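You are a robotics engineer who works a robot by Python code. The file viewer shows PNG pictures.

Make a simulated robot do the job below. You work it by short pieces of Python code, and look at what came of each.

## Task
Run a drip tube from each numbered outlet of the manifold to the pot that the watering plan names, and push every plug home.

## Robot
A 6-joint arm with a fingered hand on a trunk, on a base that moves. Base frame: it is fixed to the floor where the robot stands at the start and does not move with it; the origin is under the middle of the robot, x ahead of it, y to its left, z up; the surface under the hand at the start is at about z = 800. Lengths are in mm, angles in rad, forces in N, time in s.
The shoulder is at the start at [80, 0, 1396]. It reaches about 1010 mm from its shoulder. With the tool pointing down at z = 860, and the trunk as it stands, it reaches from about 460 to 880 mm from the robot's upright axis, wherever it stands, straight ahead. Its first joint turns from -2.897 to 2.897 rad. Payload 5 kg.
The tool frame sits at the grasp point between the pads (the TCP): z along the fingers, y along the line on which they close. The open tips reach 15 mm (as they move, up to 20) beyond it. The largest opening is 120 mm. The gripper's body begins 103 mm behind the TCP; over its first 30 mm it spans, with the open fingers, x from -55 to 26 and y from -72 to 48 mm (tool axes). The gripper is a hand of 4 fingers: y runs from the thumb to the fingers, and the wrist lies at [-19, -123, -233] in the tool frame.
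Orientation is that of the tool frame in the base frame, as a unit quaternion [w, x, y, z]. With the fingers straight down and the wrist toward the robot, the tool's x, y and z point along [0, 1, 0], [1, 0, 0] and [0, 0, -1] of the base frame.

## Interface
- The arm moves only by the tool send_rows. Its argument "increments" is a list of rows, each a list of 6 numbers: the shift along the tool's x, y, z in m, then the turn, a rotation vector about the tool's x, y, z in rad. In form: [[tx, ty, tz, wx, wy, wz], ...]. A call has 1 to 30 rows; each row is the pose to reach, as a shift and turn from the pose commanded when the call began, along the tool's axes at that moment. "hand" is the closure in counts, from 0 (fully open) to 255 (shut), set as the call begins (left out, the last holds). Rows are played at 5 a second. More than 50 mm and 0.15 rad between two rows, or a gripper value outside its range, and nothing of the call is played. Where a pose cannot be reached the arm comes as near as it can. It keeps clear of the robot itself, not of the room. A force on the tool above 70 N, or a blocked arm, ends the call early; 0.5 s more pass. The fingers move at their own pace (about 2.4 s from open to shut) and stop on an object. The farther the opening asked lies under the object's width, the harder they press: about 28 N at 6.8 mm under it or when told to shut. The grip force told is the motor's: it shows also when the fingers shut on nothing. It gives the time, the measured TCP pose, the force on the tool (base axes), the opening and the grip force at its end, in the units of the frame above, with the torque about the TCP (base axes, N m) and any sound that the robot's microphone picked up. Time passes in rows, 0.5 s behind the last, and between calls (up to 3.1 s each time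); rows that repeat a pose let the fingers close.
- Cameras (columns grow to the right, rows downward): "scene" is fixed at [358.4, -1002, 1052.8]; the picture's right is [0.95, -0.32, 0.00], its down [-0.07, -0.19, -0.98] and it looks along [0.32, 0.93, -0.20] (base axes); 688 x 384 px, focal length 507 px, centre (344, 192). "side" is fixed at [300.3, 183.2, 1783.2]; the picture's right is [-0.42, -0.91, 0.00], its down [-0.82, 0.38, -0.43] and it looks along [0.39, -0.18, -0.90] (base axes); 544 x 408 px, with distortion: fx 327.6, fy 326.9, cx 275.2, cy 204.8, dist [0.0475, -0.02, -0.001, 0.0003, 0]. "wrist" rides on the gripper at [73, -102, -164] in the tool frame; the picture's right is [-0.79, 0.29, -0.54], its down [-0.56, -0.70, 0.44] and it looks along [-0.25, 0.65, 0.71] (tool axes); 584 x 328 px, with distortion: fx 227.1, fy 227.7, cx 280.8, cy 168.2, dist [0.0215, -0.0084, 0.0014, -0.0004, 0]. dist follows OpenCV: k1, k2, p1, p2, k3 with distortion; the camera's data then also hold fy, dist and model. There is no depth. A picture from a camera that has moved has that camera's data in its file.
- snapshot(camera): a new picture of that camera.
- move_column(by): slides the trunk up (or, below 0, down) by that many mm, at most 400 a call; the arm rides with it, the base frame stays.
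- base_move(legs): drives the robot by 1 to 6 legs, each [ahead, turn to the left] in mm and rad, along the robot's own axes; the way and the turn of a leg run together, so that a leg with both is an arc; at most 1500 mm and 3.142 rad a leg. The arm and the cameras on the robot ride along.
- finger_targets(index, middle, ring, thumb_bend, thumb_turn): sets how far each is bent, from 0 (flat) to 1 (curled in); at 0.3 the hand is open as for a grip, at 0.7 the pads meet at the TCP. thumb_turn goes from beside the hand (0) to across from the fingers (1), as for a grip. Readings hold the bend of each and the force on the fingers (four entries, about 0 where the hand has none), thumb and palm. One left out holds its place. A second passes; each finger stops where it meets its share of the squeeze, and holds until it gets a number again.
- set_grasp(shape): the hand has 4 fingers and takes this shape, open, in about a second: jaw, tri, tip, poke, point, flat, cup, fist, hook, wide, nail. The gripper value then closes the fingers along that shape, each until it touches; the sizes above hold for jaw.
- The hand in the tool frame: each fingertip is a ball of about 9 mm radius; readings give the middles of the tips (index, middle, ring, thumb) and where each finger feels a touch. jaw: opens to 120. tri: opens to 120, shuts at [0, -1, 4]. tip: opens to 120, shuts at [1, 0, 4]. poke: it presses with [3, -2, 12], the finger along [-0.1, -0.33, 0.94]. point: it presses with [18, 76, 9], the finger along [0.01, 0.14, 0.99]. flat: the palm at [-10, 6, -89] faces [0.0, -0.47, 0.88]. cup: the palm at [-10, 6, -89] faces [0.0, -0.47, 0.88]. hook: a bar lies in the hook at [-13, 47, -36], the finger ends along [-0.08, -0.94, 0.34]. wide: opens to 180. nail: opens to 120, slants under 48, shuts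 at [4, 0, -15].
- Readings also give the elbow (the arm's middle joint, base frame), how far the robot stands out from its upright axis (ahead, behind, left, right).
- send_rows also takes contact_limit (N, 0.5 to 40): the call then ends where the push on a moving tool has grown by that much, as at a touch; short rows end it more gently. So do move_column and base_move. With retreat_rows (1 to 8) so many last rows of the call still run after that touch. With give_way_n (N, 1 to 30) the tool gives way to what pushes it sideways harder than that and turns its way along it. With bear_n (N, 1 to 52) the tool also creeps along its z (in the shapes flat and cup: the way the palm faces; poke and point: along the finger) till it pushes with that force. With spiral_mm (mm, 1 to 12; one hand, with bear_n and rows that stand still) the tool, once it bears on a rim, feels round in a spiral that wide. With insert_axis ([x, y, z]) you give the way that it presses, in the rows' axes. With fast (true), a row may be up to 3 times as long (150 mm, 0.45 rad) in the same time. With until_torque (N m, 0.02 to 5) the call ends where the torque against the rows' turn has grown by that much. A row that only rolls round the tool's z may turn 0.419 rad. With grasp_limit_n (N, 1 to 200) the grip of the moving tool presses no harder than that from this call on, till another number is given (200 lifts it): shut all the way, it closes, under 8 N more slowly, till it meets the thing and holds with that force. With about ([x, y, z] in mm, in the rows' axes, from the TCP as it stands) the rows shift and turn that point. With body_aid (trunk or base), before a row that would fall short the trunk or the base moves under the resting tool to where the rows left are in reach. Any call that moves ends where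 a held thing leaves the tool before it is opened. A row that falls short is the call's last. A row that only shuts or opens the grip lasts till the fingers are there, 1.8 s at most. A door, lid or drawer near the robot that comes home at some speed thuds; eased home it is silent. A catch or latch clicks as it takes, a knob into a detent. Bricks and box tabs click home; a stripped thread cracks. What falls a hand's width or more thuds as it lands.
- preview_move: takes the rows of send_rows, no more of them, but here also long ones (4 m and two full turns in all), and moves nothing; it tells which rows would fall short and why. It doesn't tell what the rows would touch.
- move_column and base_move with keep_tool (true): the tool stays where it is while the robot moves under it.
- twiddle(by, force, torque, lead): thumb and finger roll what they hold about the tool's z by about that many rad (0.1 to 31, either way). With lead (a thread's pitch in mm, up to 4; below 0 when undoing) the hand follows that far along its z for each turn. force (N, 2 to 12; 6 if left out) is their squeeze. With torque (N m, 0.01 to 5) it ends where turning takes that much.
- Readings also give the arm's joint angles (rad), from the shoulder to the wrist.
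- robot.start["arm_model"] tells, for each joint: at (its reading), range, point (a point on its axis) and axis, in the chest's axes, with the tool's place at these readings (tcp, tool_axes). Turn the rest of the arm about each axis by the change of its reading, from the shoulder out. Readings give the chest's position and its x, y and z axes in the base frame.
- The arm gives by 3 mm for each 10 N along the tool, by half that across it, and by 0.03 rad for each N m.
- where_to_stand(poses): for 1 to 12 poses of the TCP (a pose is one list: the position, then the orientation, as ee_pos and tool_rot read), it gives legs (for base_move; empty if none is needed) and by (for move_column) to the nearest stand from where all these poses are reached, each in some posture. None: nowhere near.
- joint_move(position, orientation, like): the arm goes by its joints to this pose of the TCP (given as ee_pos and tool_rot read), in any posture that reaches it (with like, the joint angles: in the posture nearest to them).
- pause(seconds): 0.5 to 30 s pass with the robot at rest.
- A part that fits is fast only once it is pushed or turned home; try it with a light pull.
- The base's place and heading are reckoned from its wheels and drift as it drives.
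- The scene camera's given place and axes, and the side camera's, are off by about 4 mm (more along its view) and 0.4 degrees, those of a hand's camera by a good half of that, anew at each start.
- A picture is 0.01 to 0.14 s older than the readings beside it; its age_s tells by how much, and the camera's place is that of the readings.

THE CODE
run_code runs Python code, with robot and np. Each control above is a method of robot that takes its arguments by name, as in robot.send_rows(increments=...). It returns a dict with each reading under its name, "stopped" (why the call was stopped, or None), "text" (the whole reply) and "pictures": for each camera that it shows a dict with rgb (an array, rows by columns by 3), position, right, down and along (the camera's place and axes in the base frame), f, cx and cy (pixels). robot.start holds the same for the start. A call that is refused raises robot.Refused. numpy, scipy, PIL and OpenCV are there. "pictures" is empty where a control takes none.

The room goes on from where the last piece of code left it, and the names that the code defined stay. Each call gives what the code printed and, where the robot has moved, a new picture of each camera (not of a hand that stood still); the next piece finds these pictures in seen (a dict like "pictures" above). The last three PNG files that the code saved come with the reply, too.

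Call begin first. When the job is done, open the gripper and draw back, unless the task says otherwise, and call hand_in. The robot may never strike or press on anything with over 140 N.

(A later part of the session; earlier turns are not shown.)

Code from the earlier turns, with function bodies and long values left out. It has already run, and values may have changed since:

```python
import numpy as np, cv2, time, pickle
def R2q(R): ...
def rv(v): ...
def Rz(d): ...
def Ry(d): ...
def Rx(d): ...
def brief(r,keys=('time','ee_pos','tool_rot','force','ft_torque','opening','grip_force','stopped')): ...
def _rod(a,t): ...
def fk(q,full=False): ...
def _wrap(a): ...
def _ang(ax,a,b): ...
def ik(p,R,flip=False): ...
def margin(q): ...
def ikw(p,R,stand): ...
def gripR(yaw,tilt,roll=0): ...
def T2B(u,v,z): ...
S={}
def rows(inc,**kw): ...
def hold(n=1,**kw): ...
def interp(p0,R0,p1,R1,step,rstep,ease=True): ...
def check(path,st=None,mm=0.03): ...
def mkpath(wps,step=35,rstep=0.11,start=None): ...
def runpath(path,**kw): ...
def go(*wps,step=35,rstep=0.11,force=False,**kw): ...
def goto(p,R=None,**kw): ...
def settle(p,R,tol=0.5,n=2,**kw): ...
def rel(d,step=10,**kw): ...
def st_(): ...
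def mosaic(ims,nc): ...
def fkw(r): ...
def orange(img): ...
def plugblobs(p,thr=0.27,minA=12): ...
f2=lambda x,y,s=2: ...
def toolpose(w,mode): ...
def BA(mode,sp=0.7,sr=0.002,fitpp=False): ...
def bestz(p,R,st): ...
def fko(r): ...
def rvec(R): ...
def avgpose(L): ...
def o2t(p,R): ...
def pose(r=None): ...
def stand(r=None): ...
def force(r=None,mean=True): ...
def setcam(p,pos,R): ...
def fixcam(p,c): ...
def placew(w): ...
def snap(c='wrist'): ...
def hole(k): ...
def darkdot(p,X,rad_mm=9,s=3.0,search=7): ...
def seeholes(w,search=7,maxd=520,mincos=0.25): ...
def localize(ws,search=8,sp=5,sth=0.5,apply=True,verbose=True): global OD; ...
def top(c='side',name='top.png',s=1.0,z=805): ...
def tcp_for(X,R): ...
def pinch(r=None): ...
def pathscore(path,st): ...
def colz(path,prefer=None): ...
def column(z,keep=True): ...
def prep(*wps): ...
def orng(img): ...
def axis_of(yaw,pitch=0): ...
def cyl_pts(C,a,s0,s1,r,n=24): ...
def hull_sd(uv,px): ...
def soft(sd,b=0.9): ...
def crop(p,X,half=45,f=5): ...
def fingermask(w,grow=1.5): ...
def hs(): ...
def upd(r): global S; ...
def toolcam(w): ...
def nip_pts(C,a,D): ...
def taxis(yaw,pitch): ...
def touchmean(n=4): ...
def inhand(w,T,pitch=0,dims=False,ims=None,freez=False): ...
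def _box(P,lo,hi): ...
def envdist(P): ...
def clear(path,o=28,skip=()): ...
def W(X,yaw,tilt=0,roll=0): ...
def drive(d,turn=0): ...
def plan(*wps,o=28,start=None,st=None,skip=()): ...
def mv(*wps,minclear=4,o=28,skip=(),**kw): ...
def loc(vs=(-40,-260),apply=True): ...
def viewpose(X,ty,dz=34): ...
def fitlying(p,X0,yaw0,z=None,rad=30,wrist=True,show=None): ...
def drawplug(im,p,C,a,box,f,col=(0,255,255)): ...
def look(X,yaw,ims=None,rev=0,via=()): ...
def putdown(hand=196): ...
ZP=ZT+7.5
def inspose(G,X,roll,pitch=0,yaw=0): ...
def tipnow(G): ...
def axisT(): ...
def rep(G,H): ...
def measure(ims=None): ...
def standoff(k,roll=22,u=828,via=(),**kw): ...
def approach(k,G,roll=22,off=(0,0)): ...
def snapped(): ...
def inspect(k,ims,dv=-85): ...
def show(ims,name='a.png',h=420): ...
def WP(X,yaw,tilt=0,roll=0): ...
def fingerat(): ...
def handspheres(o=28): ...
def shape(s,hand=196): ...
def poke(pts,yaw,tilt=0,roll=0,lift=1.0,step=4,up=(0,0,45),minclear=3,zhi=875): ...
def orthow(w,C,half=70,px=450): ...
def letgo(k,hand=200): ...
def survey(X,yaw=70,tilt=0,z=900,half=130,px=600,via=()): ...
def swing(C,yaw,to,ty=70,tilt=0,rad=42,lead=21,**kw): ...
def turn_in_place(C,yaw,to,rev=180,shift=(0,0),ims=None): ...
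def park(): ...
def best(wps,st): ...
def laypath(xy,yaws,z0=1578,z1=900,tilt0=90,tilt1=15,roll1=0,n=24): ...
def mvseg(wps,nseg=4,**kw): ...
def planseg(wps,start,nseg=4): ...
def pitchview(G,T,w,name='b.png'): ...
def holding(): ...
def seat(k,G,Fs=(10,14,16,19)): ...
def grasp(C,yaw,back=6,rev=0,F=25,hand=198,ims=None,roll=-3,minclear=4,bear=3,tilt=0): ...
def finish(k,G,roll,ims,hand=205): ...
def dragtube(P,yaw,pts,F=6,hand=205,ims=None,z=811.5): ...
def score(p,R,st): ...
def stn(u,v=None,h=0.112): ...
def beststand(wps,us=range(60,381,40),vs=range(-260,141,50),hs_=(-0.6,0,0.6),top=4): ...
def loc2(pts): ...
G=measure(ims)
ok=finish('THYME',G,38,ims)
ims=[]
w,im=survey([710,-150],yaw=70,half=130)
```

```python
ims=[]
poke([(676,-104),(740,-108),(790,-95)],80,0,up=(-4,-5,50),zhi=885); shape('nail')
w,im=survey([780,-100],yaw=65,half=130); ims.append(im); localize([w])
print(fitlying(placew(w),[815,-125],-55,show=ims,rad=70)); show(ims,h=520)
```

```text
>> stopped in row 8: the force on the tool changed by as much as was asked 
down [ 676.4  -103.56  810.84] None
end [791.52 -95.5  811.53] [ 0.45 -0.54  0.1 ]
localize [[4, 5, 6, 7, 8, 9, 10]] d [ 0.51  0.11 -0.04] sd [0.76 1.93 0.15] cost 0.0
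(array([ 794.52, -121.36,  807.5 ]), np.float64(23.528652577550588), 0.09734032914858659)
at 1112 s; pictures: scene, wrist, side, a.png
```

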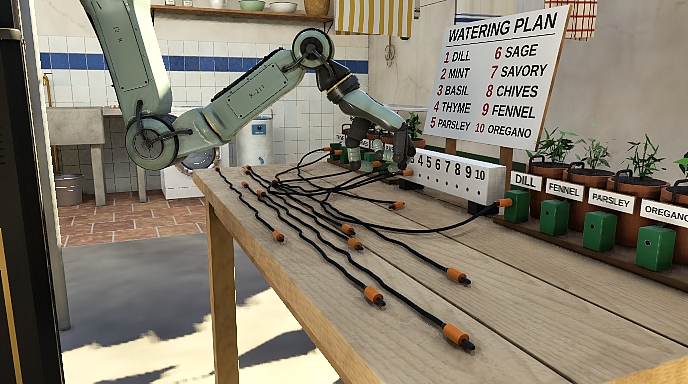

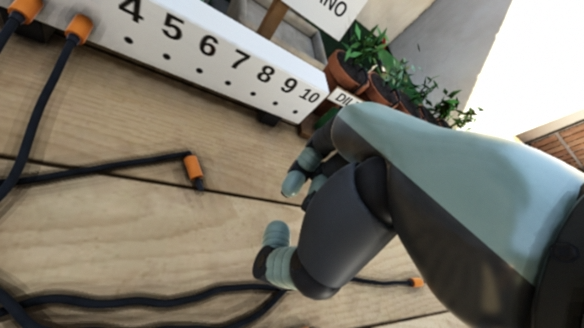

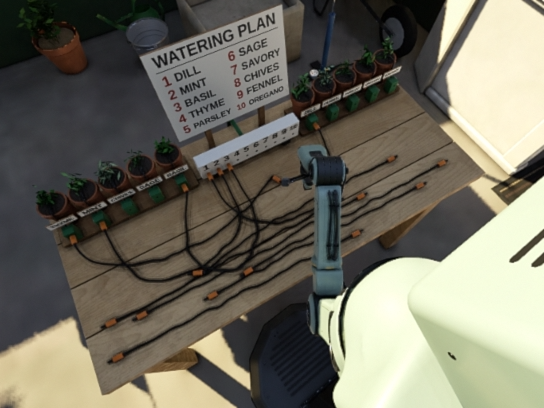

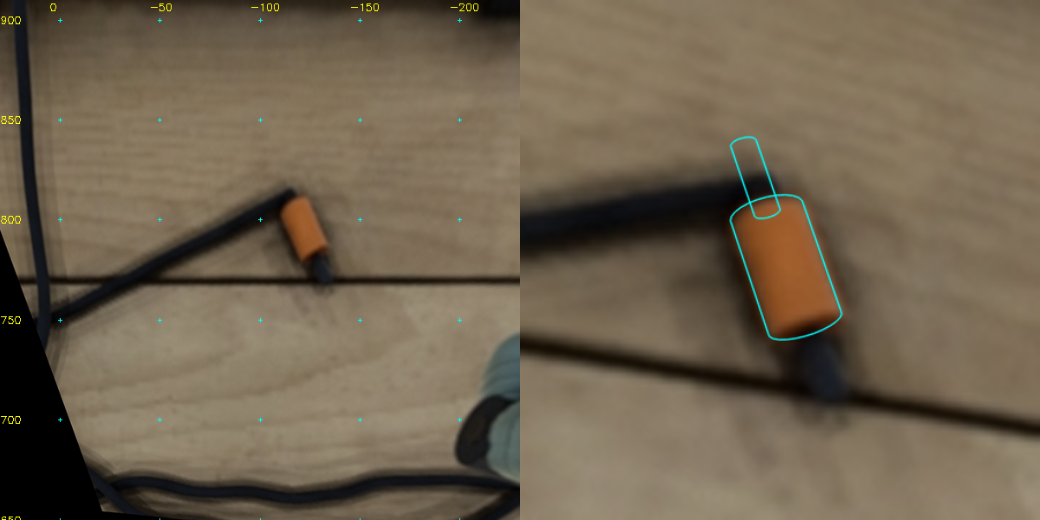

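```python
def turn_in_place(C,yaw,to,rev=180,shift=(0,0),ims=None,back=0):
    hg=np.array([C[0],C[1],0])-19*axis_of(yaw); n=int(abs(to-yaw)/15)+2
    wps=[W(hg+np.r_[shift,0]*t+19*axis_of(yaw+(to-yaw)*t)+[0,0,820],yaw+(to-yaw)*t+rev) for t in np.linspace(0,1,n)]
    c=clear(wps,o=14)
    if c[0]<4: raise RuntimeError('clearance %s'%(c,))
    al=[W([C[0],C[1],840],yaw+rev),W([C[0],C[1],808],yaw+rev)]+wps
    if pathscore(mkpath(al),stand())<0.1: prep(*al)
    grasp(C,yaw,back=back,rev=rev,F=12,ims=ims,roll=-1)
    go(*wps,step=10,rstep=0.08)
    if S['stopped']: raise RuntimeError('lost')
    putdown(); return np.r_[(hg+19*axis_of(to))[:2]+shift,ZP]
ims=[]; C,yaw=look([794,-121],-157,ims,rev=180)
X=turn_in_place(C,yaw,5,shift=(-15,10),back=-2)
w,im=survey(X,yaw=65,half=110,via=[W(X+[-20,-20,95],130)]); ims.append(im); print(fitlying(w,X,-20,show=ims,rad=70)); show(ims)
```

```text
plug [ 793.45 -121.75  807.5 ] yaw -155.5 fit 0.14
   >> stopped in row 9: the force on the tool changed by as much as was asked 
down at [ 793.35 -121.53  809.7 ] off [1.72 1.05 2.2 ] touch [[7.6, 17.9, -5.9], None, None, None]
shut 809.5 [[6.3, 7.2, -11.2], None, None, [3.0, -8.2, -14.5]]
held: touch [  5.     5.17 -13.23   3.13  -7.83 -15.03] open 6.5 grip 12.1 tips [5.8, 11.7, -14.9] [2.1, -14.4, -16.9]
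   >> stopped in row 6: the force on the tool changed by as much as was asked 
put down at [ 814.8  -101.78  811.96]
(array([ 775.6 , -143.12,  807.5 ]), np.float64(-62.39692929677992), 0.14263575796443226)
at 1147 s; pictures: scene, wrist, side, a.png
```

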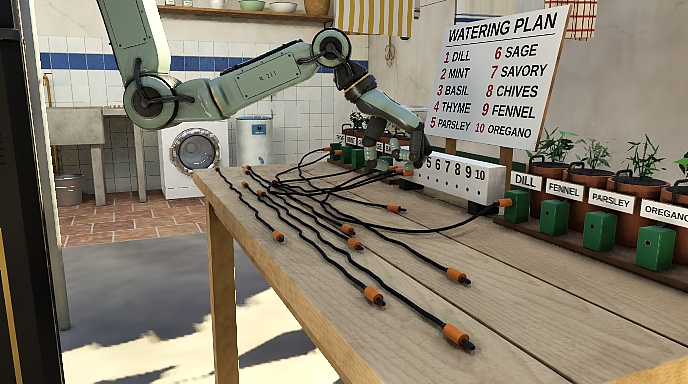

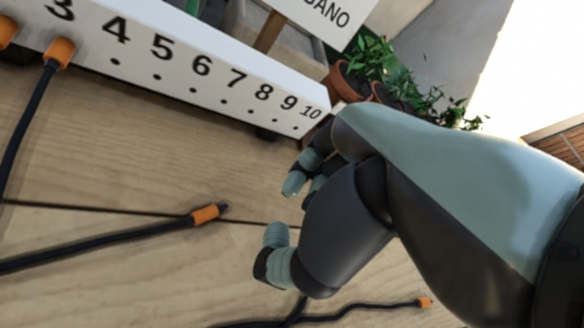

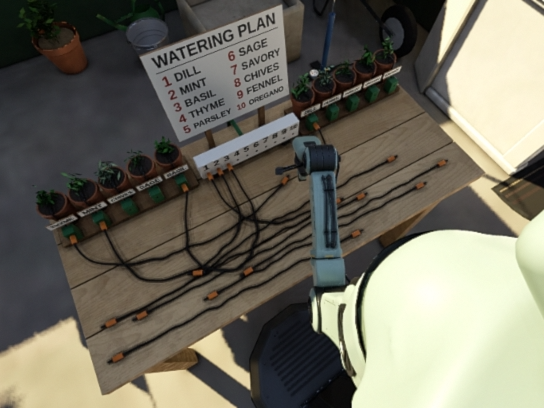

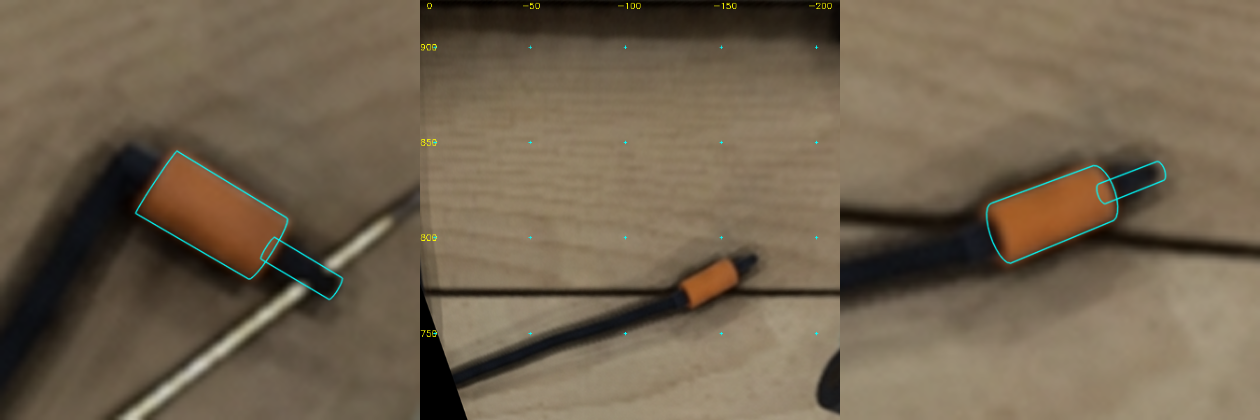

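```python
for u in (188,220,260): print(u,[best([W([776,-143,808],y),W([776,-143,850],y)],stn(u)) for y in(-62,-50,-40)])
ims=[]; C,yaw=look([776,-143],-62,ims,rev=20)
d=grasp(C,yaw,back=6,rev=12,ims=ims,roll=-1,hand=192)
if d<-13:
    standoff(4,roll=27,via=[W([785,-130,850],-42),W([800,-80,865],-15,0,12)]); G=measure(ims)
show(ims)
```

```text
188 ['1425/-0.02', '1450/0.09', '1475/0.20']
220 ['1475/0.07', '1500/0.11', '1500/0.22']
260 ['1500/0.07', '1525/0.19', '1550/0.25']
plug [ 774.07 -142.04  807.5 ] yaw -63.5 fit 0.15
   >> stopped in row 9: the force on the tool changed by as much as was asked 
down at [ 772.01 -136.41  809.6 ] off [0.61 0.26 2.1 ] touch [[8.0, 19.4, -5.3], None, None, None]
shut 808.7 [[6.5, 7.1, -11.1], None, None, [2.2, -9.1, -15.0]]
held: touch [  5.13   5.17 -13.77   2.33  -9.13 -15.2 ] open 5.9 grip 25.2 tips [4.0, 11.2, -15.5] [3.0, -15.0, -17.5]
touch [  4.1   -2.19 -14.29] fit [ 5.01 -1.29  1.92] tip [ 38.09  -0.15 -13.09] rms 0.86
at 1173 s; pictures: scene, wrist, side, a.png
```

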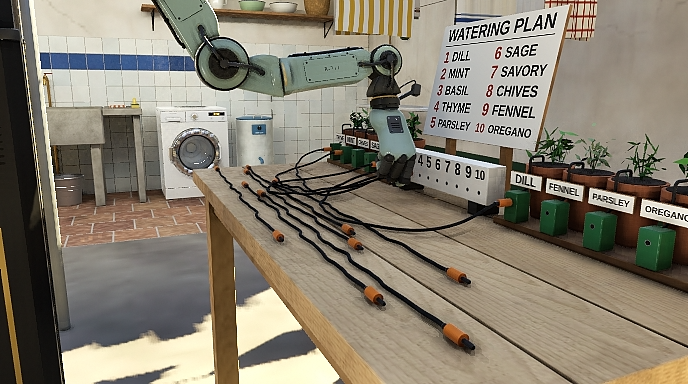

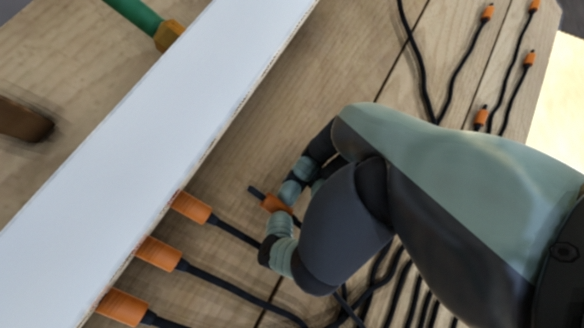

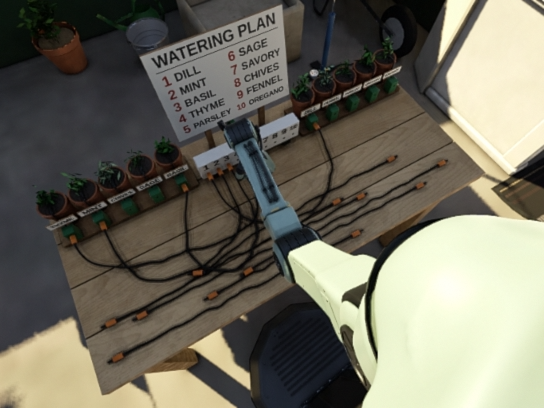

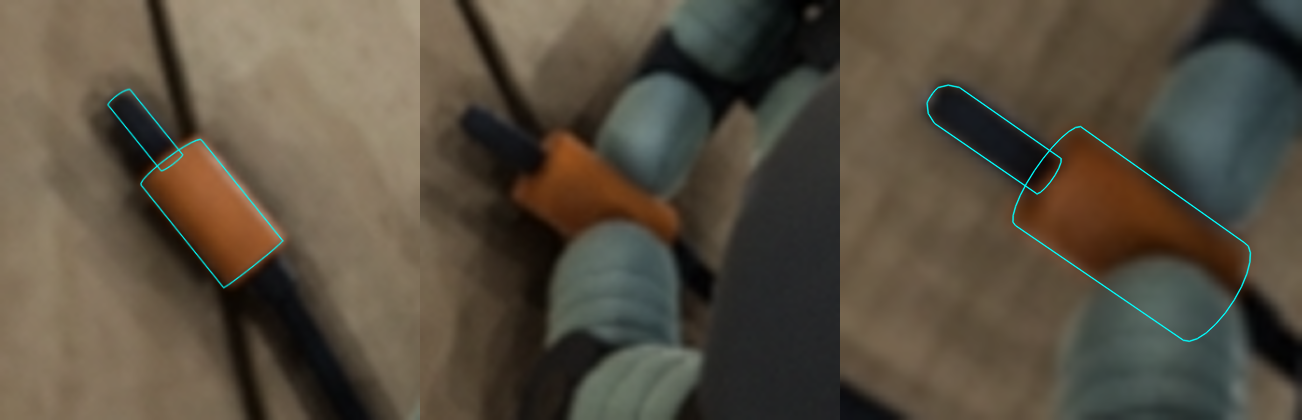

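```python
def finish(k,G,roll,ims,hand=205):
    e=approach(k,G,roll,off=(-0.7,0.2)); ok=seat(k,G); print('SEATED' if ok else 'NOT seated')
    if ok:
        letgo(k,hand=hand)
        try: inspect(k,ims)
        except RuntimeError as ex: print('inspect:',ex)
    return ok
def overview(s=1.2):
    d=stand()[0]-128
    if d>15: drive(-d)
    mv(W([700,pinch()[1]*0.5-100,1000],60)); park(); top(s=s)
ims=[]; ok=finish(4,G,27,ims)
if ok: show(ims,h=300); overview()
```

```text
clear at home (-1.3, 'manifold', 'sphere10', 'at 1/1')
   >> stopped in row 13: the force on the tool changed by as much as was asked 
aim [-3.89 -1.33 -0.07] contact [ 6.08 -0.52  0.4 ]
t 1181.0 tip [11.59 -1.49 -0.28] F [-3.53  0.06 -0.64] Tq [ 0.01 -0.07  0.  ] touch [[5.2, 3.8, -13.4], None, None, [1.6, -8.4, -15.0]]
t 1182.2 tip [13.33 -1.93 -0.98] F [-9.53  0.06  0.12] Tq [ 0.   -0.2  -0.09] touch [[5.0, 3.7, -14.4], None, None, [1.4, -8.5, -14.8]]
   >>  ['heard: snap']
t 1183.5 tip [16.73 -1.25 -0.46] F [-12.86   0.15   0.19] Tq [ 0.03 -0.46 -0.45] touch [[5.1, 4.5, -13.9], None, None, [2.4, -9.0, -15.4]]
SEATED
stand [ 125.71   14.28    0.11 1451.8 ] pinch [ 787.31 -119.1   894.26]
at 1198 s; pictures: scene, wrist, side, a.png, top.png
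```

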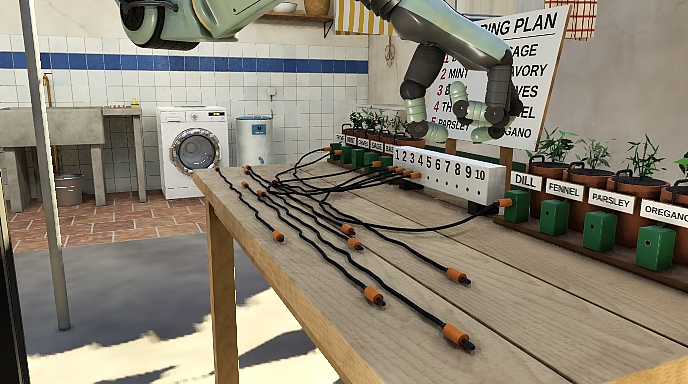

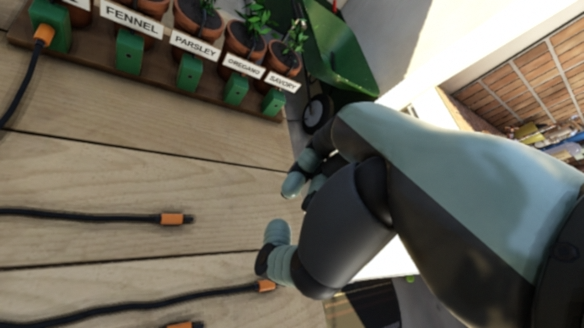

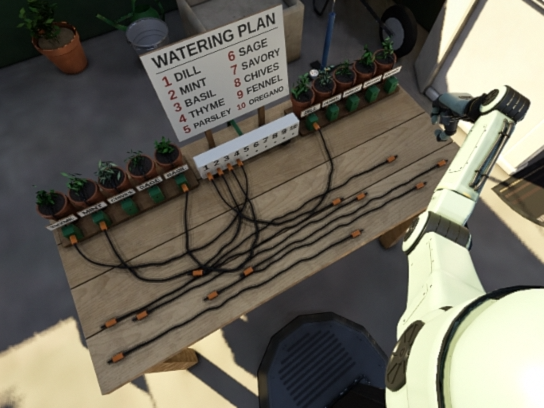

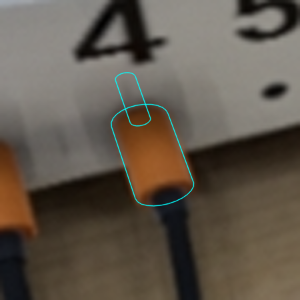

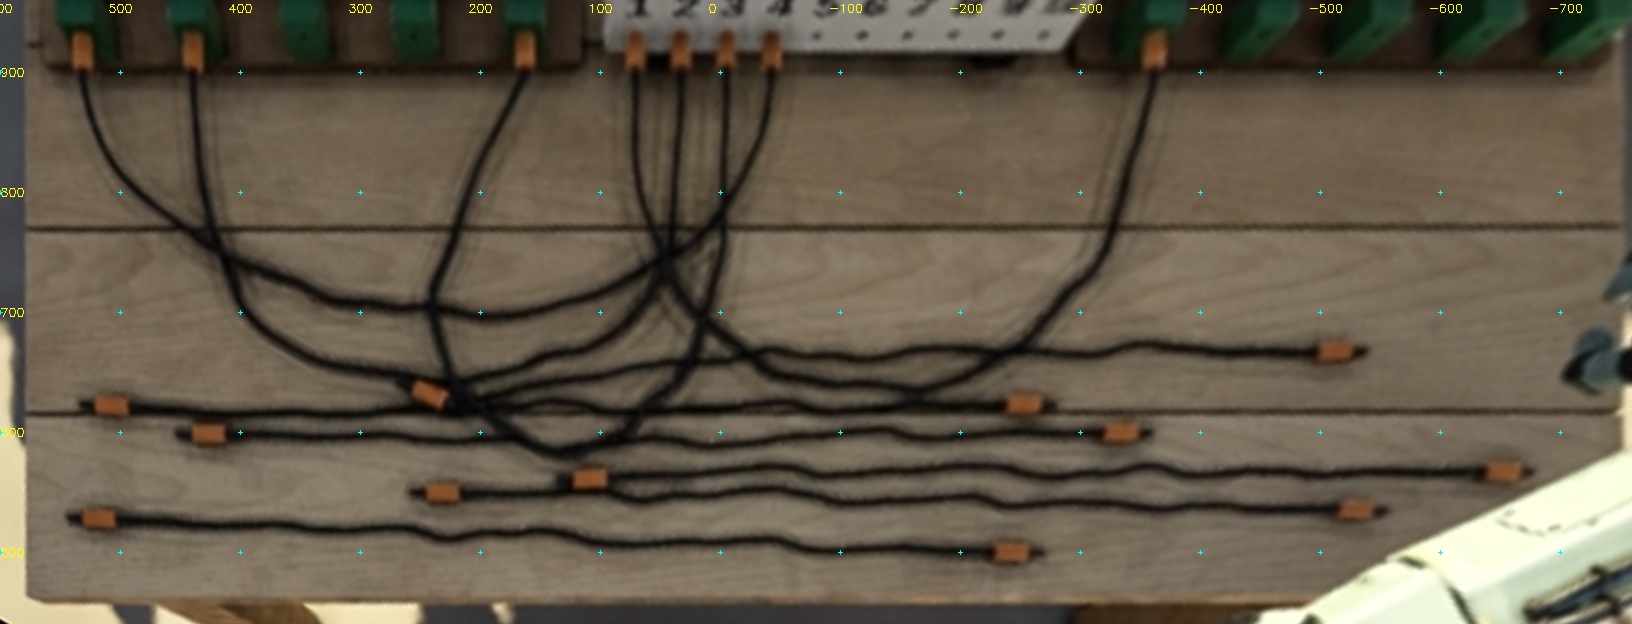

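```python
def planseq(wps,st):
    return ' | '.join(best(mkpath([b],start=a)[::2]+[a,b],st) for a,b in zip(wps[:-1],wps[1:]))
for u in (270,300,330):
    st=stn(u); print(u,'ER',[best([W([667,-506,808],y),W([667,-506,850],y)],st) for y in(-90,-75,-65)],'PARSLEY',best([W([820,-513,853],0,0,22),W([885,-513,853],0,0,22)],st))
UP=[W([667,-506,820],-75),W([660,-590,890],-58,10),W([650,-630,1080],-30,45),W([670,-540,1380],10,75),W([720,-380,1630],50,90),W([790,-50,1630],75,90)]
LAY=[W([790,-50,1584],75,90),W([790,-115,1570],70,88),W([785,-215,1535],60,85),W([775,-325,1470],45,78),W([745,-540,1270],20,60),W([745,-640,1170],10,52),W([790,-660,1100],0,45),W([810,-590,1010],0,32),W([815,-530,910],0,12,12),W([828,-513,853],0,0,22)]
for u in (270,300): print(u,planseq(UP+LAY,stn(u)))
print(clear(mkpath(UP[1:]+LAY,start=UP[0]),o=14))
```

```text
270 ER ['1300/-0.03', '1350/0.12', '1375/0.22'] PARSLEY 1150/0.14
300 ER ['1325/-0.01', '1375/0.16', '1400/0.27'] PARSLEY 1225/0.24
330 ER ['1350/0.03', '1400/0.21', '1425/0.32'] PARSLEY 1275/0.31
270 1350/0.21 | 1400/0.49 | 1425/0.56 | 1550/0.45 | 1400/0.42 | 1350/0.42 | 1350/0.40 | 1425/0.39 | 1550/0.42 | 1550/0.44 | 1525/0.68 | 1425/0.80 | 1350/0.77 | 1425/0.72 | 1275/0.40
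300 1375/0.25 | 1425/0.54 | 1425/0.54 | 1525/0.43 | 1350/0.42 | 1325/0.42 | 1325/0.41 | 1400/0.37 | 1550/0.39 | 1550/0.41 | 1525/0.65 | 1450/0.78 | 1350/0.75 | 1425/0.69 | 1325/0.47
(47.4, 'plantPARSLEY', 'sphere21', 'at 81/81')
at 1198 s; pictures: none, as the robot has not moved
```

```python
mv(W([740,-400,950],55,10)); drive(172)
loc2([(790,-230,50),(790,-480,55),(770,-680,75)])
ims=[]; C,yaw=look([667,-512],-90,ims,rev=35,via=[W([700,-520,900],0)])
d=grasp(C,yaw,back=4,rev=14,ims=ims,roll=-1,hand=192); show(ims,h=350)
```

```text
stand [ 302.13   35.87    0.12 1450.9 ] pinch [ 741.32 -399.4   950.27]
Traceback (most recent call last):
  File "code102", line 3, in <module>
    loc2([(790,-230,50),(790,-480,55),(770,-680,75)])
    ~~~~^^^^^^^^^^^^^^^^^^^^^^^^^^^^^^^^^^^^^^^^^^^^^
  File "code92", line 5, in loc2
    mv(W([u,v,900],y,15,0)); hold(2); ws.append(snap())
    ~~^^^^^^^^^^^^^^^^^^^^^
RuntimeError: no trunk height: z 1350 score -1.00
at 1212 s; pictures: scene, wrist, side
```

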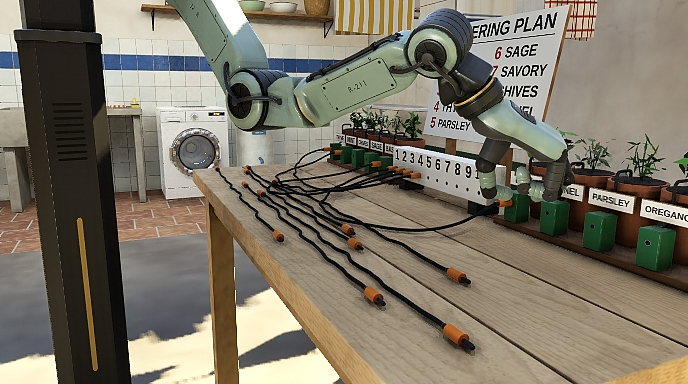

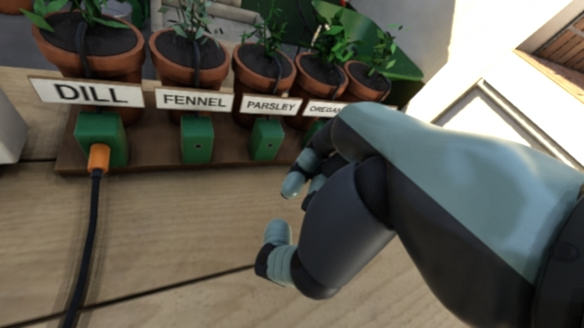

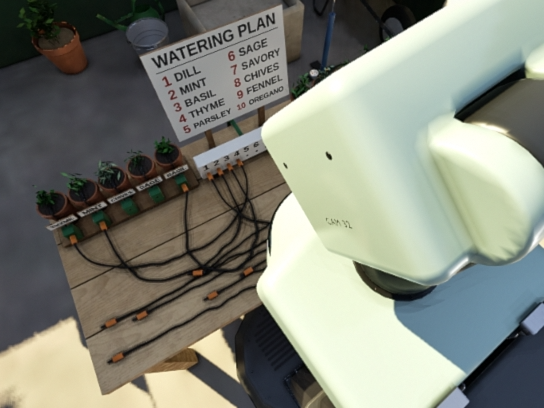

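```python
import inspect as _i
print(pinch(), stand())
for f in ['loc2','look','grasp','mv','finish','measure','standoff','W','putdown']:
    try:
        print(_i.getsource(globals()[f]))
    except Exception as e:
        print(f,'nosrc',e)
print(UP); print(LAY)
```

```text
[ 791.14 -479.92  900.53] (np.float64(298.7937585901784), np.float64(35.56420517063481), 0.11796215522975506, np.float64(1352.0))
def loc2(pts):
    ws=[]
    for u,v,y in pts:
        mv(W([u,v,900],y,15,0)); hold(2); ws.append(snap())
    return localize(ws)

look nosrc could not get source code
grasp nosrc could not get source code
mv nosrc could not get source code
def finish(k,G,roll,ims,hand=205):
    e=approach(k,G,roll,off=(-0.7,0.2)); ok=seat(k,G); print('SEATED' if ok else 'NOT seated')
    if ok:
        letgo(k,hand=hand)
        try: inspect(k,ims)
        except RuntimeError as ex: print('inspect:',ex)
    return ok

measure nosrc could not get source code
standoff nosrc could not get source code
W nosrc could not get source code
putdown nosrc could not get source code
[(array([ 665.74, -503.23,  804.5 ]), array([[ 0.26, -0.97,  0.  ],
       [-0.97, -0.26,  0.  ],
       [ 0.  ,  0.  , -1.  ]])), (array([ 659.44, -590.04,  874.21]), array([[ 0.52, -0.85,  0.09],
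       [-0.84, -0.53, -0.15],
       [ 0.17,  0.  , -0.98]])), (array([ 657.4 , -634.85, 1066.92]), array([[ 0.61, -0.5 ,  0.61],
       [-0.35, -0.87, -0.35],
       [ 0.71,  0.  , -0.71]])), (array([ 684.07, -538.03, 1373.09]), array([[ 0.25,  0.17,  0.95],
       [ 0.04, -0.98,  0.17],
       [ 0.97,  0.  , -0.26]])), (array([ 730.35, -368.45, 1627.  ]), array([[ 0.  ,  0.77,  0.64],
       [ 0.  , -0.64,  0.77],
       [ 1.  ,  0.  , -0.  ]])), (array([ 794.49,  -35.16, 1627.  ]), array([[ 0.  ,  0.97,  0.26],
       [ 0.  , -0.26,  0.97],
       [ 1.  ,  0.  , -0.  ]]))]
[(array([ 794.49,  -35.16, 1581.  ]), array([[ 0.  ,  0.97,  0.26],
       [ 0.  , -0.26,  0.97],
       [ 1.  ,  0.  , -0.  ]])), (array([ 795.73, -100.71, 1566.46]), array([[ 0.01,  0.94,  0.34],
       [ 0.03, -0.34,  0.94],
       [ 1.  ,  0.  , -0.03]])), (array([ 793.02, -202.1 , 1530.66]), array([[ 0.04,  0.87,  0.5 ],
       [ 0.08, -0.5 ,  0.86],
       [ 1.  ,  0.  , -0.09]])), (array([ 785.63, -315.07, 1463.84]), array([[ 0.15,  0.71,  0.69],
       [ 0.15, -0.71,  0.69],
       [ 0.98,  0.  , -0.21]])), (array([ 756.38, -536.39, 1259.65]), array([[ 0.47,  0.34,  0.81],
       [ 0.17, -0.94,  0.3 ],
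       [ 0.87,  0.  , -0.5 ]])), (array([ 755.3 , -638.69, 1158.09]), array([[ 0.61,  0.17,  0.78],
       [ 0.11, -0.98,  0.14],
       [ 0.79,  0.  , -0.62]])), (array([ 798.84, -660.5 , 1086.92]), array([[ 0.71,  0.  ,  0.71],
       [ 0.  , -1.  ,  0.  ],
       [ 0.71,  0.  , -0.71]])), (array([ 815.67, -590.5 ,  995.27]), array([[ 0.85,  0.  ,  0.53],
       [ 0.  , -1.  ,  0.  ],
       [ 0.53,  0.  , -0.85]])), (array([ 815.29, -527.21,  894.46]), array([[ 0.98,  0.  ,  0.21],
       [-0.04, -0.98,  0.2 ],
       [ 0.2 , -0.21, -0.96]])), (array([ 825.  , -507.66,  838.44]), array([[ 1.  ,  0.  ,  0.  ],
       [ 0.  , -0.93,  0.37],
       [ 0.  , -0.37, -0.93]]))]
at 1212 s; pictures: none, as the robot has not moved
```

View /

```text
1.9G	/
644K	/bin
4.0K	/bin/[
4.0K	/bin/arch
4.0K	/bin/awk
4.0K	/bin/b2sum
4.0K	/bin/base32
4.0K	/bin/base64
4.0K	/bin/basename
4.0K	/bin/basenc
4.0K	/bin/bash
4.0K	/bin/bashbug
4.0K	/bin/cat
4.0K	/bin/chcon
4.0K	/bin/chgrp
4.0K	/bin/chmod
4.0K	/bin/chown
4.0K	/bin/chroot
4.0K	/bin/cksum
4.0K	/bin/cmp
4.0K	/bin/comm
4.0K	/bin/convert
4.0K	/bin/coreutils
4.0K	/bin/cp
4.0K	/bin/csplit
4.0K	/bin/cut
4.0K	/bin/date
4.0K	/bin/dd
4.0K	/bin/df
4.0K	/bin/diff
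4.0K	/bin/diff3
4.0K	/bin/dir
4.0K	/bin/dircolors
4.0K	/bin/dirname
4.0K	/bin/du
4.0K	/bin/echo
4.0K	/bin/egrep
4.0K	/bin/env
4.0K	/bin/expand
4.0K	/bin/expr
4.0K	/bin/factor
4.0K	/bin/false
4.0K	/bin/fgrep
4.0K	/bin/find
4.0K	/bin/fmt
4.0K	/bin/fold
4.0K	/bin/free
4.0K	/bin/gawk
4.0K	/bin/grep
4.0K	/bin/groups
4.0K	/bin/gunzip
4.0K	/bin/gzexe
4.0K	/bin/gzip
4.0K	/bin/head
4.0K	/bin/hostid
4.0K	/bin/hugetop
4.0K	/bin/id
4.0K	/bin/install
4.0K	/bin/join
4.0K	/bin/kill
4.0K	/bin/less
4.0K	/bin/lesskey
4.0K	/bin/link
4.0K	/bin/ln
4.0K	/bin/logname
4.0K	/bin/ls
4.0K	/bin/md5sum
4.0K	/bin/mkdir
4.0K	/bin/mkfifo
4.0K	/bin/mknod
4.0K	/bin/mktemp
4.0K	/bin/mv
4.0K	/bin/nice
4.0K	/bin/nl
4.0K	/bin/nohup
4.0K	/bin/nproc
4.0K	/bin/numfmt
4.0K	/bin/od
4.0K	/bin/paste
4.0K	/bin/pathchk
4.0K	/bin/pgrep
4.0K	/bin/pidof
4.0K	/bin/pidwait
4.0K	/bin/pinky
4.0K	/bin/pkill
4.0K	/bin/pmap
4.0K	/bin/pr
4.0K	/bin/printenv
4.0K	/bin/printf
4.0K	/bin/ps
4.0K	/bin/ptx
4.0K	/bin/pwd
4.0K	/bin/pwdx
4.0K	/bin/python
4.0K	/bin/python3
4.0K	/bin/readlink
4.0K	/bin/realpath
4.0K	/bin/rm
4.0K	/bin/rmdir
4.0K	/bin/runcon
4.0K	/bin/sdiff
4.0K	/bin/sed
4.0K	/bin/seq
4.0K	/bin/sh
4.0K	/bin/sha1sum
4.0K	/bin/sha224sum
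4.0K	/bin/sha256sum
4.0K	/bin/sha384sum
4.0K	/bin/sha512sum
4.0K	/bin/shred
4.0K	/bin/shuf
4.0K	/bin/slabtop
4.0K	/bin/sleep
4.0K	/bin/sort
4.0K	/bin/split
4.0K	/bin/stat
4.0K	/bin/stdbuf
4.0K	/bin/stty
4.0K	/bin/sum
4.0K	/bin/sync
4.0K	/bin/sysctl
4.0K	/bin/tac
4.0K	/bin/tail
4.0K	/bin/tar
4.0K	/bin/tee
4.0K	/bin/test
4.0K	/bin/timeout
4.0K	/bin/tload
4.0K	/bin/top
4.0K	/bin/touch
4.0K	/bin/tr
4.0K	/bin/true
4.0K	/bin/truncate
4.0K	/bin/tsort
4.0K	/bin/tty
4.0K	/bin/uname
4.0K	/bin/uncompress
4.0K	/bin/unexpand
4.0K	/bin/uniq
4.0K	/bin/unlink
4.0K	/bin/uptime
4.0K	/bin/users
4.0K	/bin/vdir
4.0K	/bin/vmstat
4.0K	/bin/w
4.0K	/bin/watch
4.0K	/bin/wc
4.0K	/bin/which
4.0K	/bin/who
4.0K	/bin/whoami
4.0K	/bin/xargs
4.0K	/bin/yes
4.0K	/bin/zcat
4.0K	/bin/zcmp
4.0K	/bin/zdiff
4.0K	/bin/zegrep
4.0K	/bin/zfgrep
4.0K	/bin/zforce
4.0K	/bin/zgrep
4.0K	/bin/zless
4.0K	/bin/zmore
4.0K	/bin/znew
4.0K	/container_info.json
0	/dev
0	/dev/btrfs-control
0	/dev/console
0	/dev/cpu_dma_latency
0	/dev/fd
0	/dev/full
0	/dev/fuse
0	/dev/hwrng
0	/dev/kmsg
0	/dev/kvm
0	/dev/loop-control
0	/dev/loop0
0	/dev/loop1
0	/dev/loop2
0	/dev/loop3
0	/dev/loop4
0	/dev/loop5
0	/dev/loop6
0	/dev/loop7
0	/dev/net
0	/dev/null
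0	/dev/ptmx
0	/dev/pts
0	/dev/random
0	/dev/shm
0	/dev/stderr
0	/dev/stdin
0	/dev/stdout
0	/dev/tty
0	/dev/tty0
0	/dev/tty1
0	/dev/tty10
0	/dev/tty11
0	/dev/tty12
0	/dev/tty13
0	/dev/tty14
0	/dev/tty15
0	/dev/tty16
0	/dev/tty17
0	/dev/tty18
0	/dev/tty19
0	/dev/tty2
0	/dev/tty20
0	/dev/tty21
0	/dev/tty22
0	/dev/tty23
0	/dev/tty24
0	/dev/tty25
0	/dev/tty26
0	/dev/tty27
0	/dev/tty28
0	/dev/tty29
0	/dev/tty3
0	/dev/tty30
0	/dev/tty31
0	/dev/tty32
0	/dev/tty33
0	/dev/tty34
0	/dev/tty35
0	/dev/tty36
0	/dev/tty37
0	/dev/tty38
0	/dev/tty39
0	/dev/tty4
0	/dev/tty40
0	/dev/tty41
0	/dev/tty42
0	/dev/tty43
0	/dev/tty44
0	/dev/tty45
0	/dev/tty46
0	/dev/tty47
0	/dev/tty48
0	/dev/tty49
0	/dev/tty5
0	/dev/tty50
0	/dev/tty51
0	/dev/tty52
0	/dev/tty53
0	/dev/tty54
0	/dev/tty55
0	/dev/tty56
0	/dev/tty57
0	/dev/tty58
0	/dev/tty59
0	/dev/tty6
0	/dev/tty60
0	/dev/tty61
0	/dev/tty62
0	/dev/tty63
0	/dev/tty7
0	/dev/tty8
0	/dev/tty9
0	/dev/ttyS0
0	/dev/urandom
0	/dev/userfaultfd
0	/dev/vcs
0	/dev/vcs1
0	/dev/vcsa
0	/dev/vcsa1
0	/dev/vcsu
0	/dev/vcsu1
0	/dev/vda
0	/dev/vdb
0	/dev/vga_arbiter
0	/dev/vsock
0	/dev/zero
0	/dev/zram0
524K	/etc
4.0K	/etc/group
4.0K	/etc/hostname
4.0K	/etc/hosts
4.0K	/etc/ld-nix.so.preload
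4.0K	/etc/ld.so.preload
4.0K	/etc/nsswitch.conf
4.0K	/etc/passwd
4.0K	/etc/profile.d
4.0K	/etc/protocols
4.0K	/etc/resolv.conf
4.0K	/etc/services
476K	/etc/ssl
12K	/home
4.0K	/home/agent
4.0K	/home/setup
4.0K	/include
44K	/include/gawkapi.h
32K	/lib
4.0K	/lib/bash
4.0K	/lib/gawk
4.0K	/lib/libguard.so
4.0K	/lib/libproc2.la
4.0K	/lib/libproc2.so
4.0K	/lib/libproc2.so.1
4.0K	/lib/libproc2.so.1.0.2
8.0K	/lib64
4.0K	/lib64/ld-linux-x86-64.so.2
28K	/libexec
4.0K	/libexec/awk
4.0K	/libexec/coreutils
4.0K	/libexec/frcode
4.0K	/libexec/less-osc8-open
4.0K	/libexec/lessecho
4.0K	/libexec/rmt
12K	/lost+found
337M	/mnt
337M	/mnt/sandboxing
1.2G	/nix
4.0K	/old_root
136M	/opt
0	/proc
4.0K	/root
4.0K	/sbin
36K	/sbin/free
40K	/sbin/hugetop
32K	/sbin/kill
56K	/sbin/pgrep
28K	/sbin/pidof
56K	/sbin/pidwait
56K	/sbin/pkill
44K	/sbin/pmap
180K	/sbin/ps
24K	/sbin/pwdx
36K	/sbin/slabtop
36K	/sbin/sysctl
28K	/sbin/tload
172K	/sbin/top
24K	/sbin/uptime
48K	/sbin/vmstat
40K	/sbin/w
56K	/sbin/watch
1.8M	/share
4.0K	/share/awk
1.5M	/share/locale
308K	/share/man
0	/sys
0	/sys/block
0	/sys/bus
0	/sys/class
0	/sys/dev
0	/sys/devices
0	/sys/firmware
0	/sys/fs
0	/sys/kernel
0	/sys/module
0	/sys/power
4.0K	/tmp
24K	/usr
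4.0K	/usr/bin
16K	/usr/local
8.0K	/var
4.0K	/var/tmp
213M	/workdir
4.0K	/workdir/pics
213M	/workdir/runs
```

View /workdir/runs/start0/lib1.py

```text
     1	
     2	AM=robot.start['arm_model']
     3	JI=[0,1,3,4,5,6]
     4	_at=np.array(AM['at'])[JI]; _pt=np.array(AM['point'])[JI]; _ax=np.array(AM['axis'])[JI]; _ax=_ax/np.linalg.norm(_ax,axis=1,keepdims=True)
     5	QR=np.array(AM['range'])[JI]
     6	_u,_,_vt=np.linalg.svd(np.array(AM['tool_axes']).T); _R0=_u@_vt; _p0=np.array(AM['tcp'])
     7	def _rod(a,t):
     8	    K=np.array([[0,-a[2],a[1]],[a[2],0,-a[0]],[-a[1],a[0],0]]); return np.eye(3)+np.sin(t)*K+(1-np.cos(t))*K@K
     9	def fk(q,full=False):
    10	    R=np.eye(3);t=np.zeros(3);P=[];A=[]
    11	    for i in range(6):
    12	        P.append(R@_pt[i]+t);A.append(R@_ax[i])
    13	        Ri=_rod(_ax[i],q[i]-_at[i]); t=t+R@(_pt[i]-Ri@_pt[i]); R=R@Ri
    14	    if full: return R@_p0+t,R@_R0,np.array(P),np.array(A)
    15	    return R@_p0+t,R@_R0
    16	_W=_R0.T@(_pt[4]-_p0)
    17	_L1=np.linalg.norm(_pt[2]-_pt[1]); _L2=np.linalg.norm(_pt[4]-_pt[2])
    18	def _wrap(a): return (a+np.pi)%(2*np.pi)-np.pi
    19	def _ang(ax,a,b):
    20	    a=a-ax*(a@ax); b=b-ax*(b@ax); return np.arctan2(ax@np.cross(a,b),a@b)
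    21	def ik(p,R,flip=False):
    22	    "chest frame, elbow down; returns q (may be out of range) or None, and wrist distance"
    23	    w=p+R@_W; d=w-_pt[1]; D=np.linalg.norm(d)
    24	    if D>_L1+_L2-0.5 or D<abs(_L1-_L2)+1: return None,D
    25	    q=_at.copy()
    26	    w0=_pt[4]-_pt[1]
    27	    q[0]=_wrap(_at[0]+_ang(_ax[0],w0,d))
    28	    inter=lambda D:np.arccos((_L1**2+_L2**2-D*D)/(2*_L1*_L2))
    29	    q[2]=_at[2]+inter(np.linalg.norm(w0))-inter(D)
    30	    w1=_pt[2]+_rod(_ax[2],q[2]-_at[2])@(_pt[4]-_pt[2])-_pt[1]
    31	    R1=_rod(_ax[0],q[0]-_at[0])
    32	    q[1]=_at[1]+_ang(_ax[1],w1,R1.T@d)
    33	    R3=R1@_rod(_ax[1],q[1]-_at[1])@_rod(_ax[2],q[2]-_at[2])
    34	    M=R3.T@R@_R0.T
    35	    f=M@_ax[5]
    36	    a0=np.arccos(_ax[3]@_ax[5]); a1=np.arccos(np.clip(_ax[3]@f,-1,1))
    37	    q[4]=(_at[4]+a0-a1) if not flip else (_at[4]+a0+a1)
    38	    R5=_rod(_ax[4],q[4]-_at[4])
    39	    q[3]=_wrap(_at[3]+_ang(_ax[3],R5@_ax[5],f))
    40	    R45=_rod(_ax[3],q[3]-_at[3])@R5
    41	    N=R45.T@M
    42	    q[5]=_wrap(_at[5]+_ang(_ax[5],_ax[4],N@_ax[4]))
    43	    return q,D
    44	def margin(q): return float(np.min(np.minimum(q-QR[:,0],QR[:,1]-q)))
    45	def ikw(p,R,stand):
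    46	    "stand=(x,y,heading,chest z)"
    47	    Rb=rv([0,0,stand[2]]); return ik(Rb.T@(np.asarray(p,float)-np.array([stand[0],stand[1],stand[3]])),Rb.T@R)
    48	def gripR(yaw,tilt,roll=0):
    49	    "plug axis at yaw (deg); fingers tilted toward the nipple by tilt"
    50	    return Rz(yaw)@Rx(roll)@Ry(-tilt)@np.array([[1,0,0],[0,-1,0],[0,0,-1.]])
    51	
```

View /workdir/runs/start0/lib2.py

```text
     1	
     2	S={}
     3	LOG=[]
     4	def upd(r):
     5	    global S
     6	    S=r
     7	    extra=[l for l in r['text'].split('\n') if l.split(':')[0] not in KNOWN]
     8	    r['extra']=extra
     9	    if r['stopped'] or extra: print('   >>',r['stopped'],extra)
    10	    LOG.append({k:v for k,v in r.items() if k not in('pictures','text')})
    11	    return r
    12	KNOWN={'time','ee_pos','tool_rot','force','mean force','ft_torque','opening','grip_force','shape','bend','finger forces','fingertips','joint angles','elbow',"joints allow a turn about the tool's z of",'trunk travel left (down, up)','robot x, y, heading','stands out','chest position','chest axes'}
    13	def pose(r=None):
    14	    r=r or S
    15	    return np.array(r['ee_pos'],float),q2R(r['tool_rot'])
    16	def stand(r=None):
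    17	    r=r or S
    18	    c=r['chest position'];a=r['chest axes'][0]
    19	    return (c[0],c[1],float(np.arctan2(a[1],a[0])),c[2])
    20	def rows(inc,**kw): return upd(robot.send_rows(increments=[[float(x) for x in i] for i in inc],**kw))
    21	def hold(n=1,**kw): return rows([[0]*6]*n,**kw)
    22	def interp(p0,R0,p1,R1,step,rstep,ease=True):
    23	    w=Rot.from_matrix(R0.T@R1).as_rotvec()
    24	    n=int(max(1,np.ceil(np.linalg.norm(p1-p0)/step),np.ceil(np.linalg.norm(w)/rstep)))
    25	    return [(p0+(p1-p0)*i/n,R0@rv(w*i/n)) for i in range(1,n+1)]
    26	def check(path,st=None,mm=0.03):
    27	    st=st or stand(); qp=None; worst=9
    28	    for p,R in path:
    29	        q,D=ikw(p,R,st)
    30	        if q is None: return -1,'reach D=%d at %s'%(D,p)
    31	        m=margin(q)
    32	        if m<mm: return m-1e-6 if m<0 else -1e-3,'limit q=%s at %s'%(q,p)
    33	        if abs(q[4])<0.15: return -1,'singular at %s'%p
    34	        if qp is not None and np.abs(q-qp).max()>1.0: return -1,'jump at %s'%p
    35	        qp=q; worst=min(worst,m)
    36	    return worst,'ok'
    37	def mkpath(wps,step=35,rstep=0.11,start=None):
    38	    p0,R0=start or pose(); path=[]
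    39	    for p,R in wps:
    40	        p=np.asarray(p,float); R=R0 if R is None else R
    41	        path+=interp(p0,R0,p,R,step,rstep); p0,R0=p,R
    42	    return path
    43	def runpath(path,**kw):
    44	    pr,Rr=pose()
    45	    while path:
    46	        seg,path=path[:29],path[29:]
    47	        inc=[np.r_[Rr.T@(p-pr)/1000,Rot.from_matrix(Rr.T@R).as_rotvec()] for p,R in seg]
    48	        r=rows(inc,**kw)
    49	        if r['stopped']: return r
    50	        pr,Rr=seg[-1]
    51	    return r
    52	def go(*wps,step=35,rstep=0.11,force=False,**kw):
    53	    path=mkpath(wps,step,rstep)
    54	    m,why=check(path)
    55	    if m<0 and not force: raise RuntimeError('path: '+why)
    56	    return runpath(path,**kw)
    57	def goto(p,R=None,**kw): return go((p,R),**kw)
    58	def settle(p,R,tol=0.5,n=2,**kw):
    59	    for i in range(n):
    60	        p0,R0=pose()
    61	        if np.linalg.norm(p0-p)<tol and np.linalg.norm(Rot.from_matrix(R0.T@R).as_rotvec())<0.006: break
    62	        goto(p,R,**kw)
    63	def rel(d,step=10,**kw):
    64	    "shift by d (base axes, mm) from the commanded pose"
    65	    d=np.asarray(d,float); p,R=pose(); n=int(max(1,np.ceil(np.linalg.norm(d)/step)))
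    66	    return rows([np.r_[R.T@d*i/n/1000,0,0,0] for i in range(1,n+1)],**kw)
    67	def column(z):
    68	    by=z-S['chest position'][2]
    69	    if abs(by)>3: return upd(robot.move_column(by=float(by)))
    70	def snap(c):
    71	    r=robot.snapshot(camera=c); p=r['pictures'][c]
    72	    if 'ee_pos' in r: p['pose']=pose(r); p['tips']=np.array(r['fingertips']); p['q']=r['joint angles']
    73	    else: p['pose']=pose(); p['tips']=np.array(S['fingertips']); p['q']=S['joint angles']
    74	    return p
    75	def st_():
    76	    p,R=pose(); print('t',S['time'],'p',p,'F',S['force'],'open',S['opening'],'grip',S['grip_force'],'q',S['joint angles'],'stand',np.array(stand()))
    77	
```

View /workdir/runs/start0/lib3.py

```text
     1	
     2	EX,EY,EZ=np.eye(3)
     3	def fko(r):
     4	    q=np.array(r['joint angles'])[JI]; p,R=fk(q)
     5	    A=np.array(r['chest axes']).T; u,_,vt=np.linalg.svd(A); A=u@vt
     6	    return np.array(r['chest position'])+A@p,A@R
     7	def rvec(R): return Rot.from_matrix(R).as_rotvec()
     8	def avgpose(L):
     9	    return np.mean([l[0] for l in L],0),Rot.from_matrix(np.array([l[1] for l in L])).mean().as_matrix()
    10	def o2t(p,R): return OD[0]@p+OD[1],OD[0]@R
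    11	def pose(r=None):
    12	    r=r or S
    13	    return o2t(*avgpose([(np.array(r['ee_pos'],float),q2R(r['tool_rot'])),fko(r)]))
    14	def stand(r=None):
    15	    r=r or S
    16	    c=OD[0]@np.array(r['chest position'])+OD[1];a=OD[0]@np.array(r['chest axes'][0])
    17	    return (c[0],c[1],float(np.arctan2(a[1],a[0])),c[2])
    18	def force(r=None,mean=True):
    19	    r=r or S
    20	    return OD[0]@np.array(r['mean force'] if mean and 'mean force' in r else r['force'])
    21	def setcam(p,pos,R):
    22	    q=dict(p); q['position']=pos; q['right'],q['down'],q['along']=R; return q
    23	def fixcam(p,c):
    24	    return setcam(p,Rz(-YAW)@CAL[c][0],CAL[c][1]@Rz(YAW))
    25	def placew(w):
    26	    p,R=o2t(*w['opose']); w=setcam(w,p+R@TCT,RCT@R.T); w['pose']=(p,R); return w
    27	def snap(c='wrist'):
    28	    p=robot.snapshot(camera=c)['pictures'][c]
    29	    if c!='wrist': return fixcam(p,c)
    30	    Rc=camR(p).T@Rct; pc=p['position']-Rc@tct
    31	    p['opose']=avgpose([(pc,Rc),(np.array(S['ee_pos'],float),q2R(S['tool_rot'])),fko(S)])
    32	    p['tips']=np.array(S['fingertips'])
    33	    return placew(p)
    34	def hole(k): return np.array([UF,SOCK[k],ZH])
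    35	def darkdot(p,X,rad_mm=9,s=3.0,search=7):
    36	    a=EY;b=EZ
    37	    g=np.arange(-rad_mm-search,rad_mm+search+.01,1/s)
    38	    A,B=np.meshgrid(g,g); P=np.asarray(X)+A[...,None]*a+B[...,None]*b
    39	    uv=proj(p,P).astype(np.float32); H,W=p['rgb'].shape[:2]
    40	    c=proj(p,X)
    41	    if not(6<c[0]<W-7 and 6<c[1]<H-7): return None
    42	    gray=p['rgb'][...,1].astype(np.float32)
    43	    im=cv2.remap(gray,uv[...,0],uv[...,1],cv2.INTER_CUBIC,borderMode=cv2.BORDER_REPLICATE)
    44	    d=(ndi.gaussian_filter(im,4.0*s)-ndi.gaussian_filter(im,1.8*s))/(ndi.gaussian_filter(im,4.0*s)+5)
    45	    d2=np.where(A**2+B**2<search**2,d,-9); i,j=np.unravel_index(d2.argmax(),d.shape)
    46	    if A[i,j]**2+B[i,j]**2>(search-0.7)**2: return None
    47	    dj=0.5*(d[i,j-1]-d[i,j+1])/(d[i,j-1]-2*d[i,j]+d[i,j+1]); di=0.5*(d[i-1,j]-d[i+1,j])/(d[i-1,j]-2*d[i,j]+d[i+1,j])
    48	    Xh=np.asarray(X)+(A[i,j]+dj/s)*a+(B[i,j]+di/s)*b
    49	    return proj(p,Xh),float(d[i,j]),Xh
    50	USED=set()
    51	def seeholes(w,search=7,maxd=520,mincos=0.25):
    52	    out=[]
    53	    for k in SOCK:
    54	        if k in USED: continue
    55	        X=hole(k); c=proj(w,X); d=w['position']-X; D=np.linalg.norm(d)
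    56	        if not(6<c[0]<577 and 6<c[1]<321) or HM[int(c[1]),int(c[0])] or D>maxd or -d[0]/D<mincos: continue
    57	        r=darkdot(w,X,search=search)
    58	        if r and r[1]>0.05: out.append((k,r[0],r[2]-X,r[1]))
    59	    return out
    60	def localize(ws,search=8,sp=5,sth=0.5,apply=True,verbose=True):
    61	    global OD
    62	    obs=[seeholes(w,search) for w in ws]; c0=np.array(stand()[:2]+(0,))
    63	    def corr(x):
    64	        R=Rz(x[2]); return R,c0-R@c0+np.array([x[0],x[1],0])
    65	    def res(x):
    66	        R,t=corr(x); r=[x[:2]/sp,x[2:3]/sth]
    67	        for i,(w,ob) in enumerate(zip(ws,obs)):
    68	            e=x[3+6*i:9+6*i]; r+=[e[:3]/0.4,e[3:]/1.2]
    69	            if not ob: continue
    70	            w2=setcam(w,R@w['position']+t+e[:3],camR(w)@R.T@rv(e[3:]/1000))
    71	            r.append(((proj(w2,[hole(o[0]) for o in ob])-[o[1] for o in ob])/0.25).ravel())
    72	        return np.concatenate(r)
    73	    s=least_squares(res,np.zeros(3+6*len(ws)),loss='soft_l1',f_scale=2)
    74	    cov=np.linalg.inv(s.jac.T@s.jac)
    75	    if verbose: print('localize',[[o[0] for o in ob] for ob in obs],'d',s.x[:3],'sd',np.sqrt(np.diag(cov)[:3]),'cost %.1f'%s.cost)
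    76	    if apply:
    77	        R,t=corr(s.x); OD=(R@OD[0],R@OD[1]+t)
    78	    return s.x[:3]
    79	def top(c='side',name='top.png',s=1.0,z=805):
    80	    return ortho(snap(c),z=z,xr=(440,960),yr=(-760,600),s=s,name=name)
    81	
```

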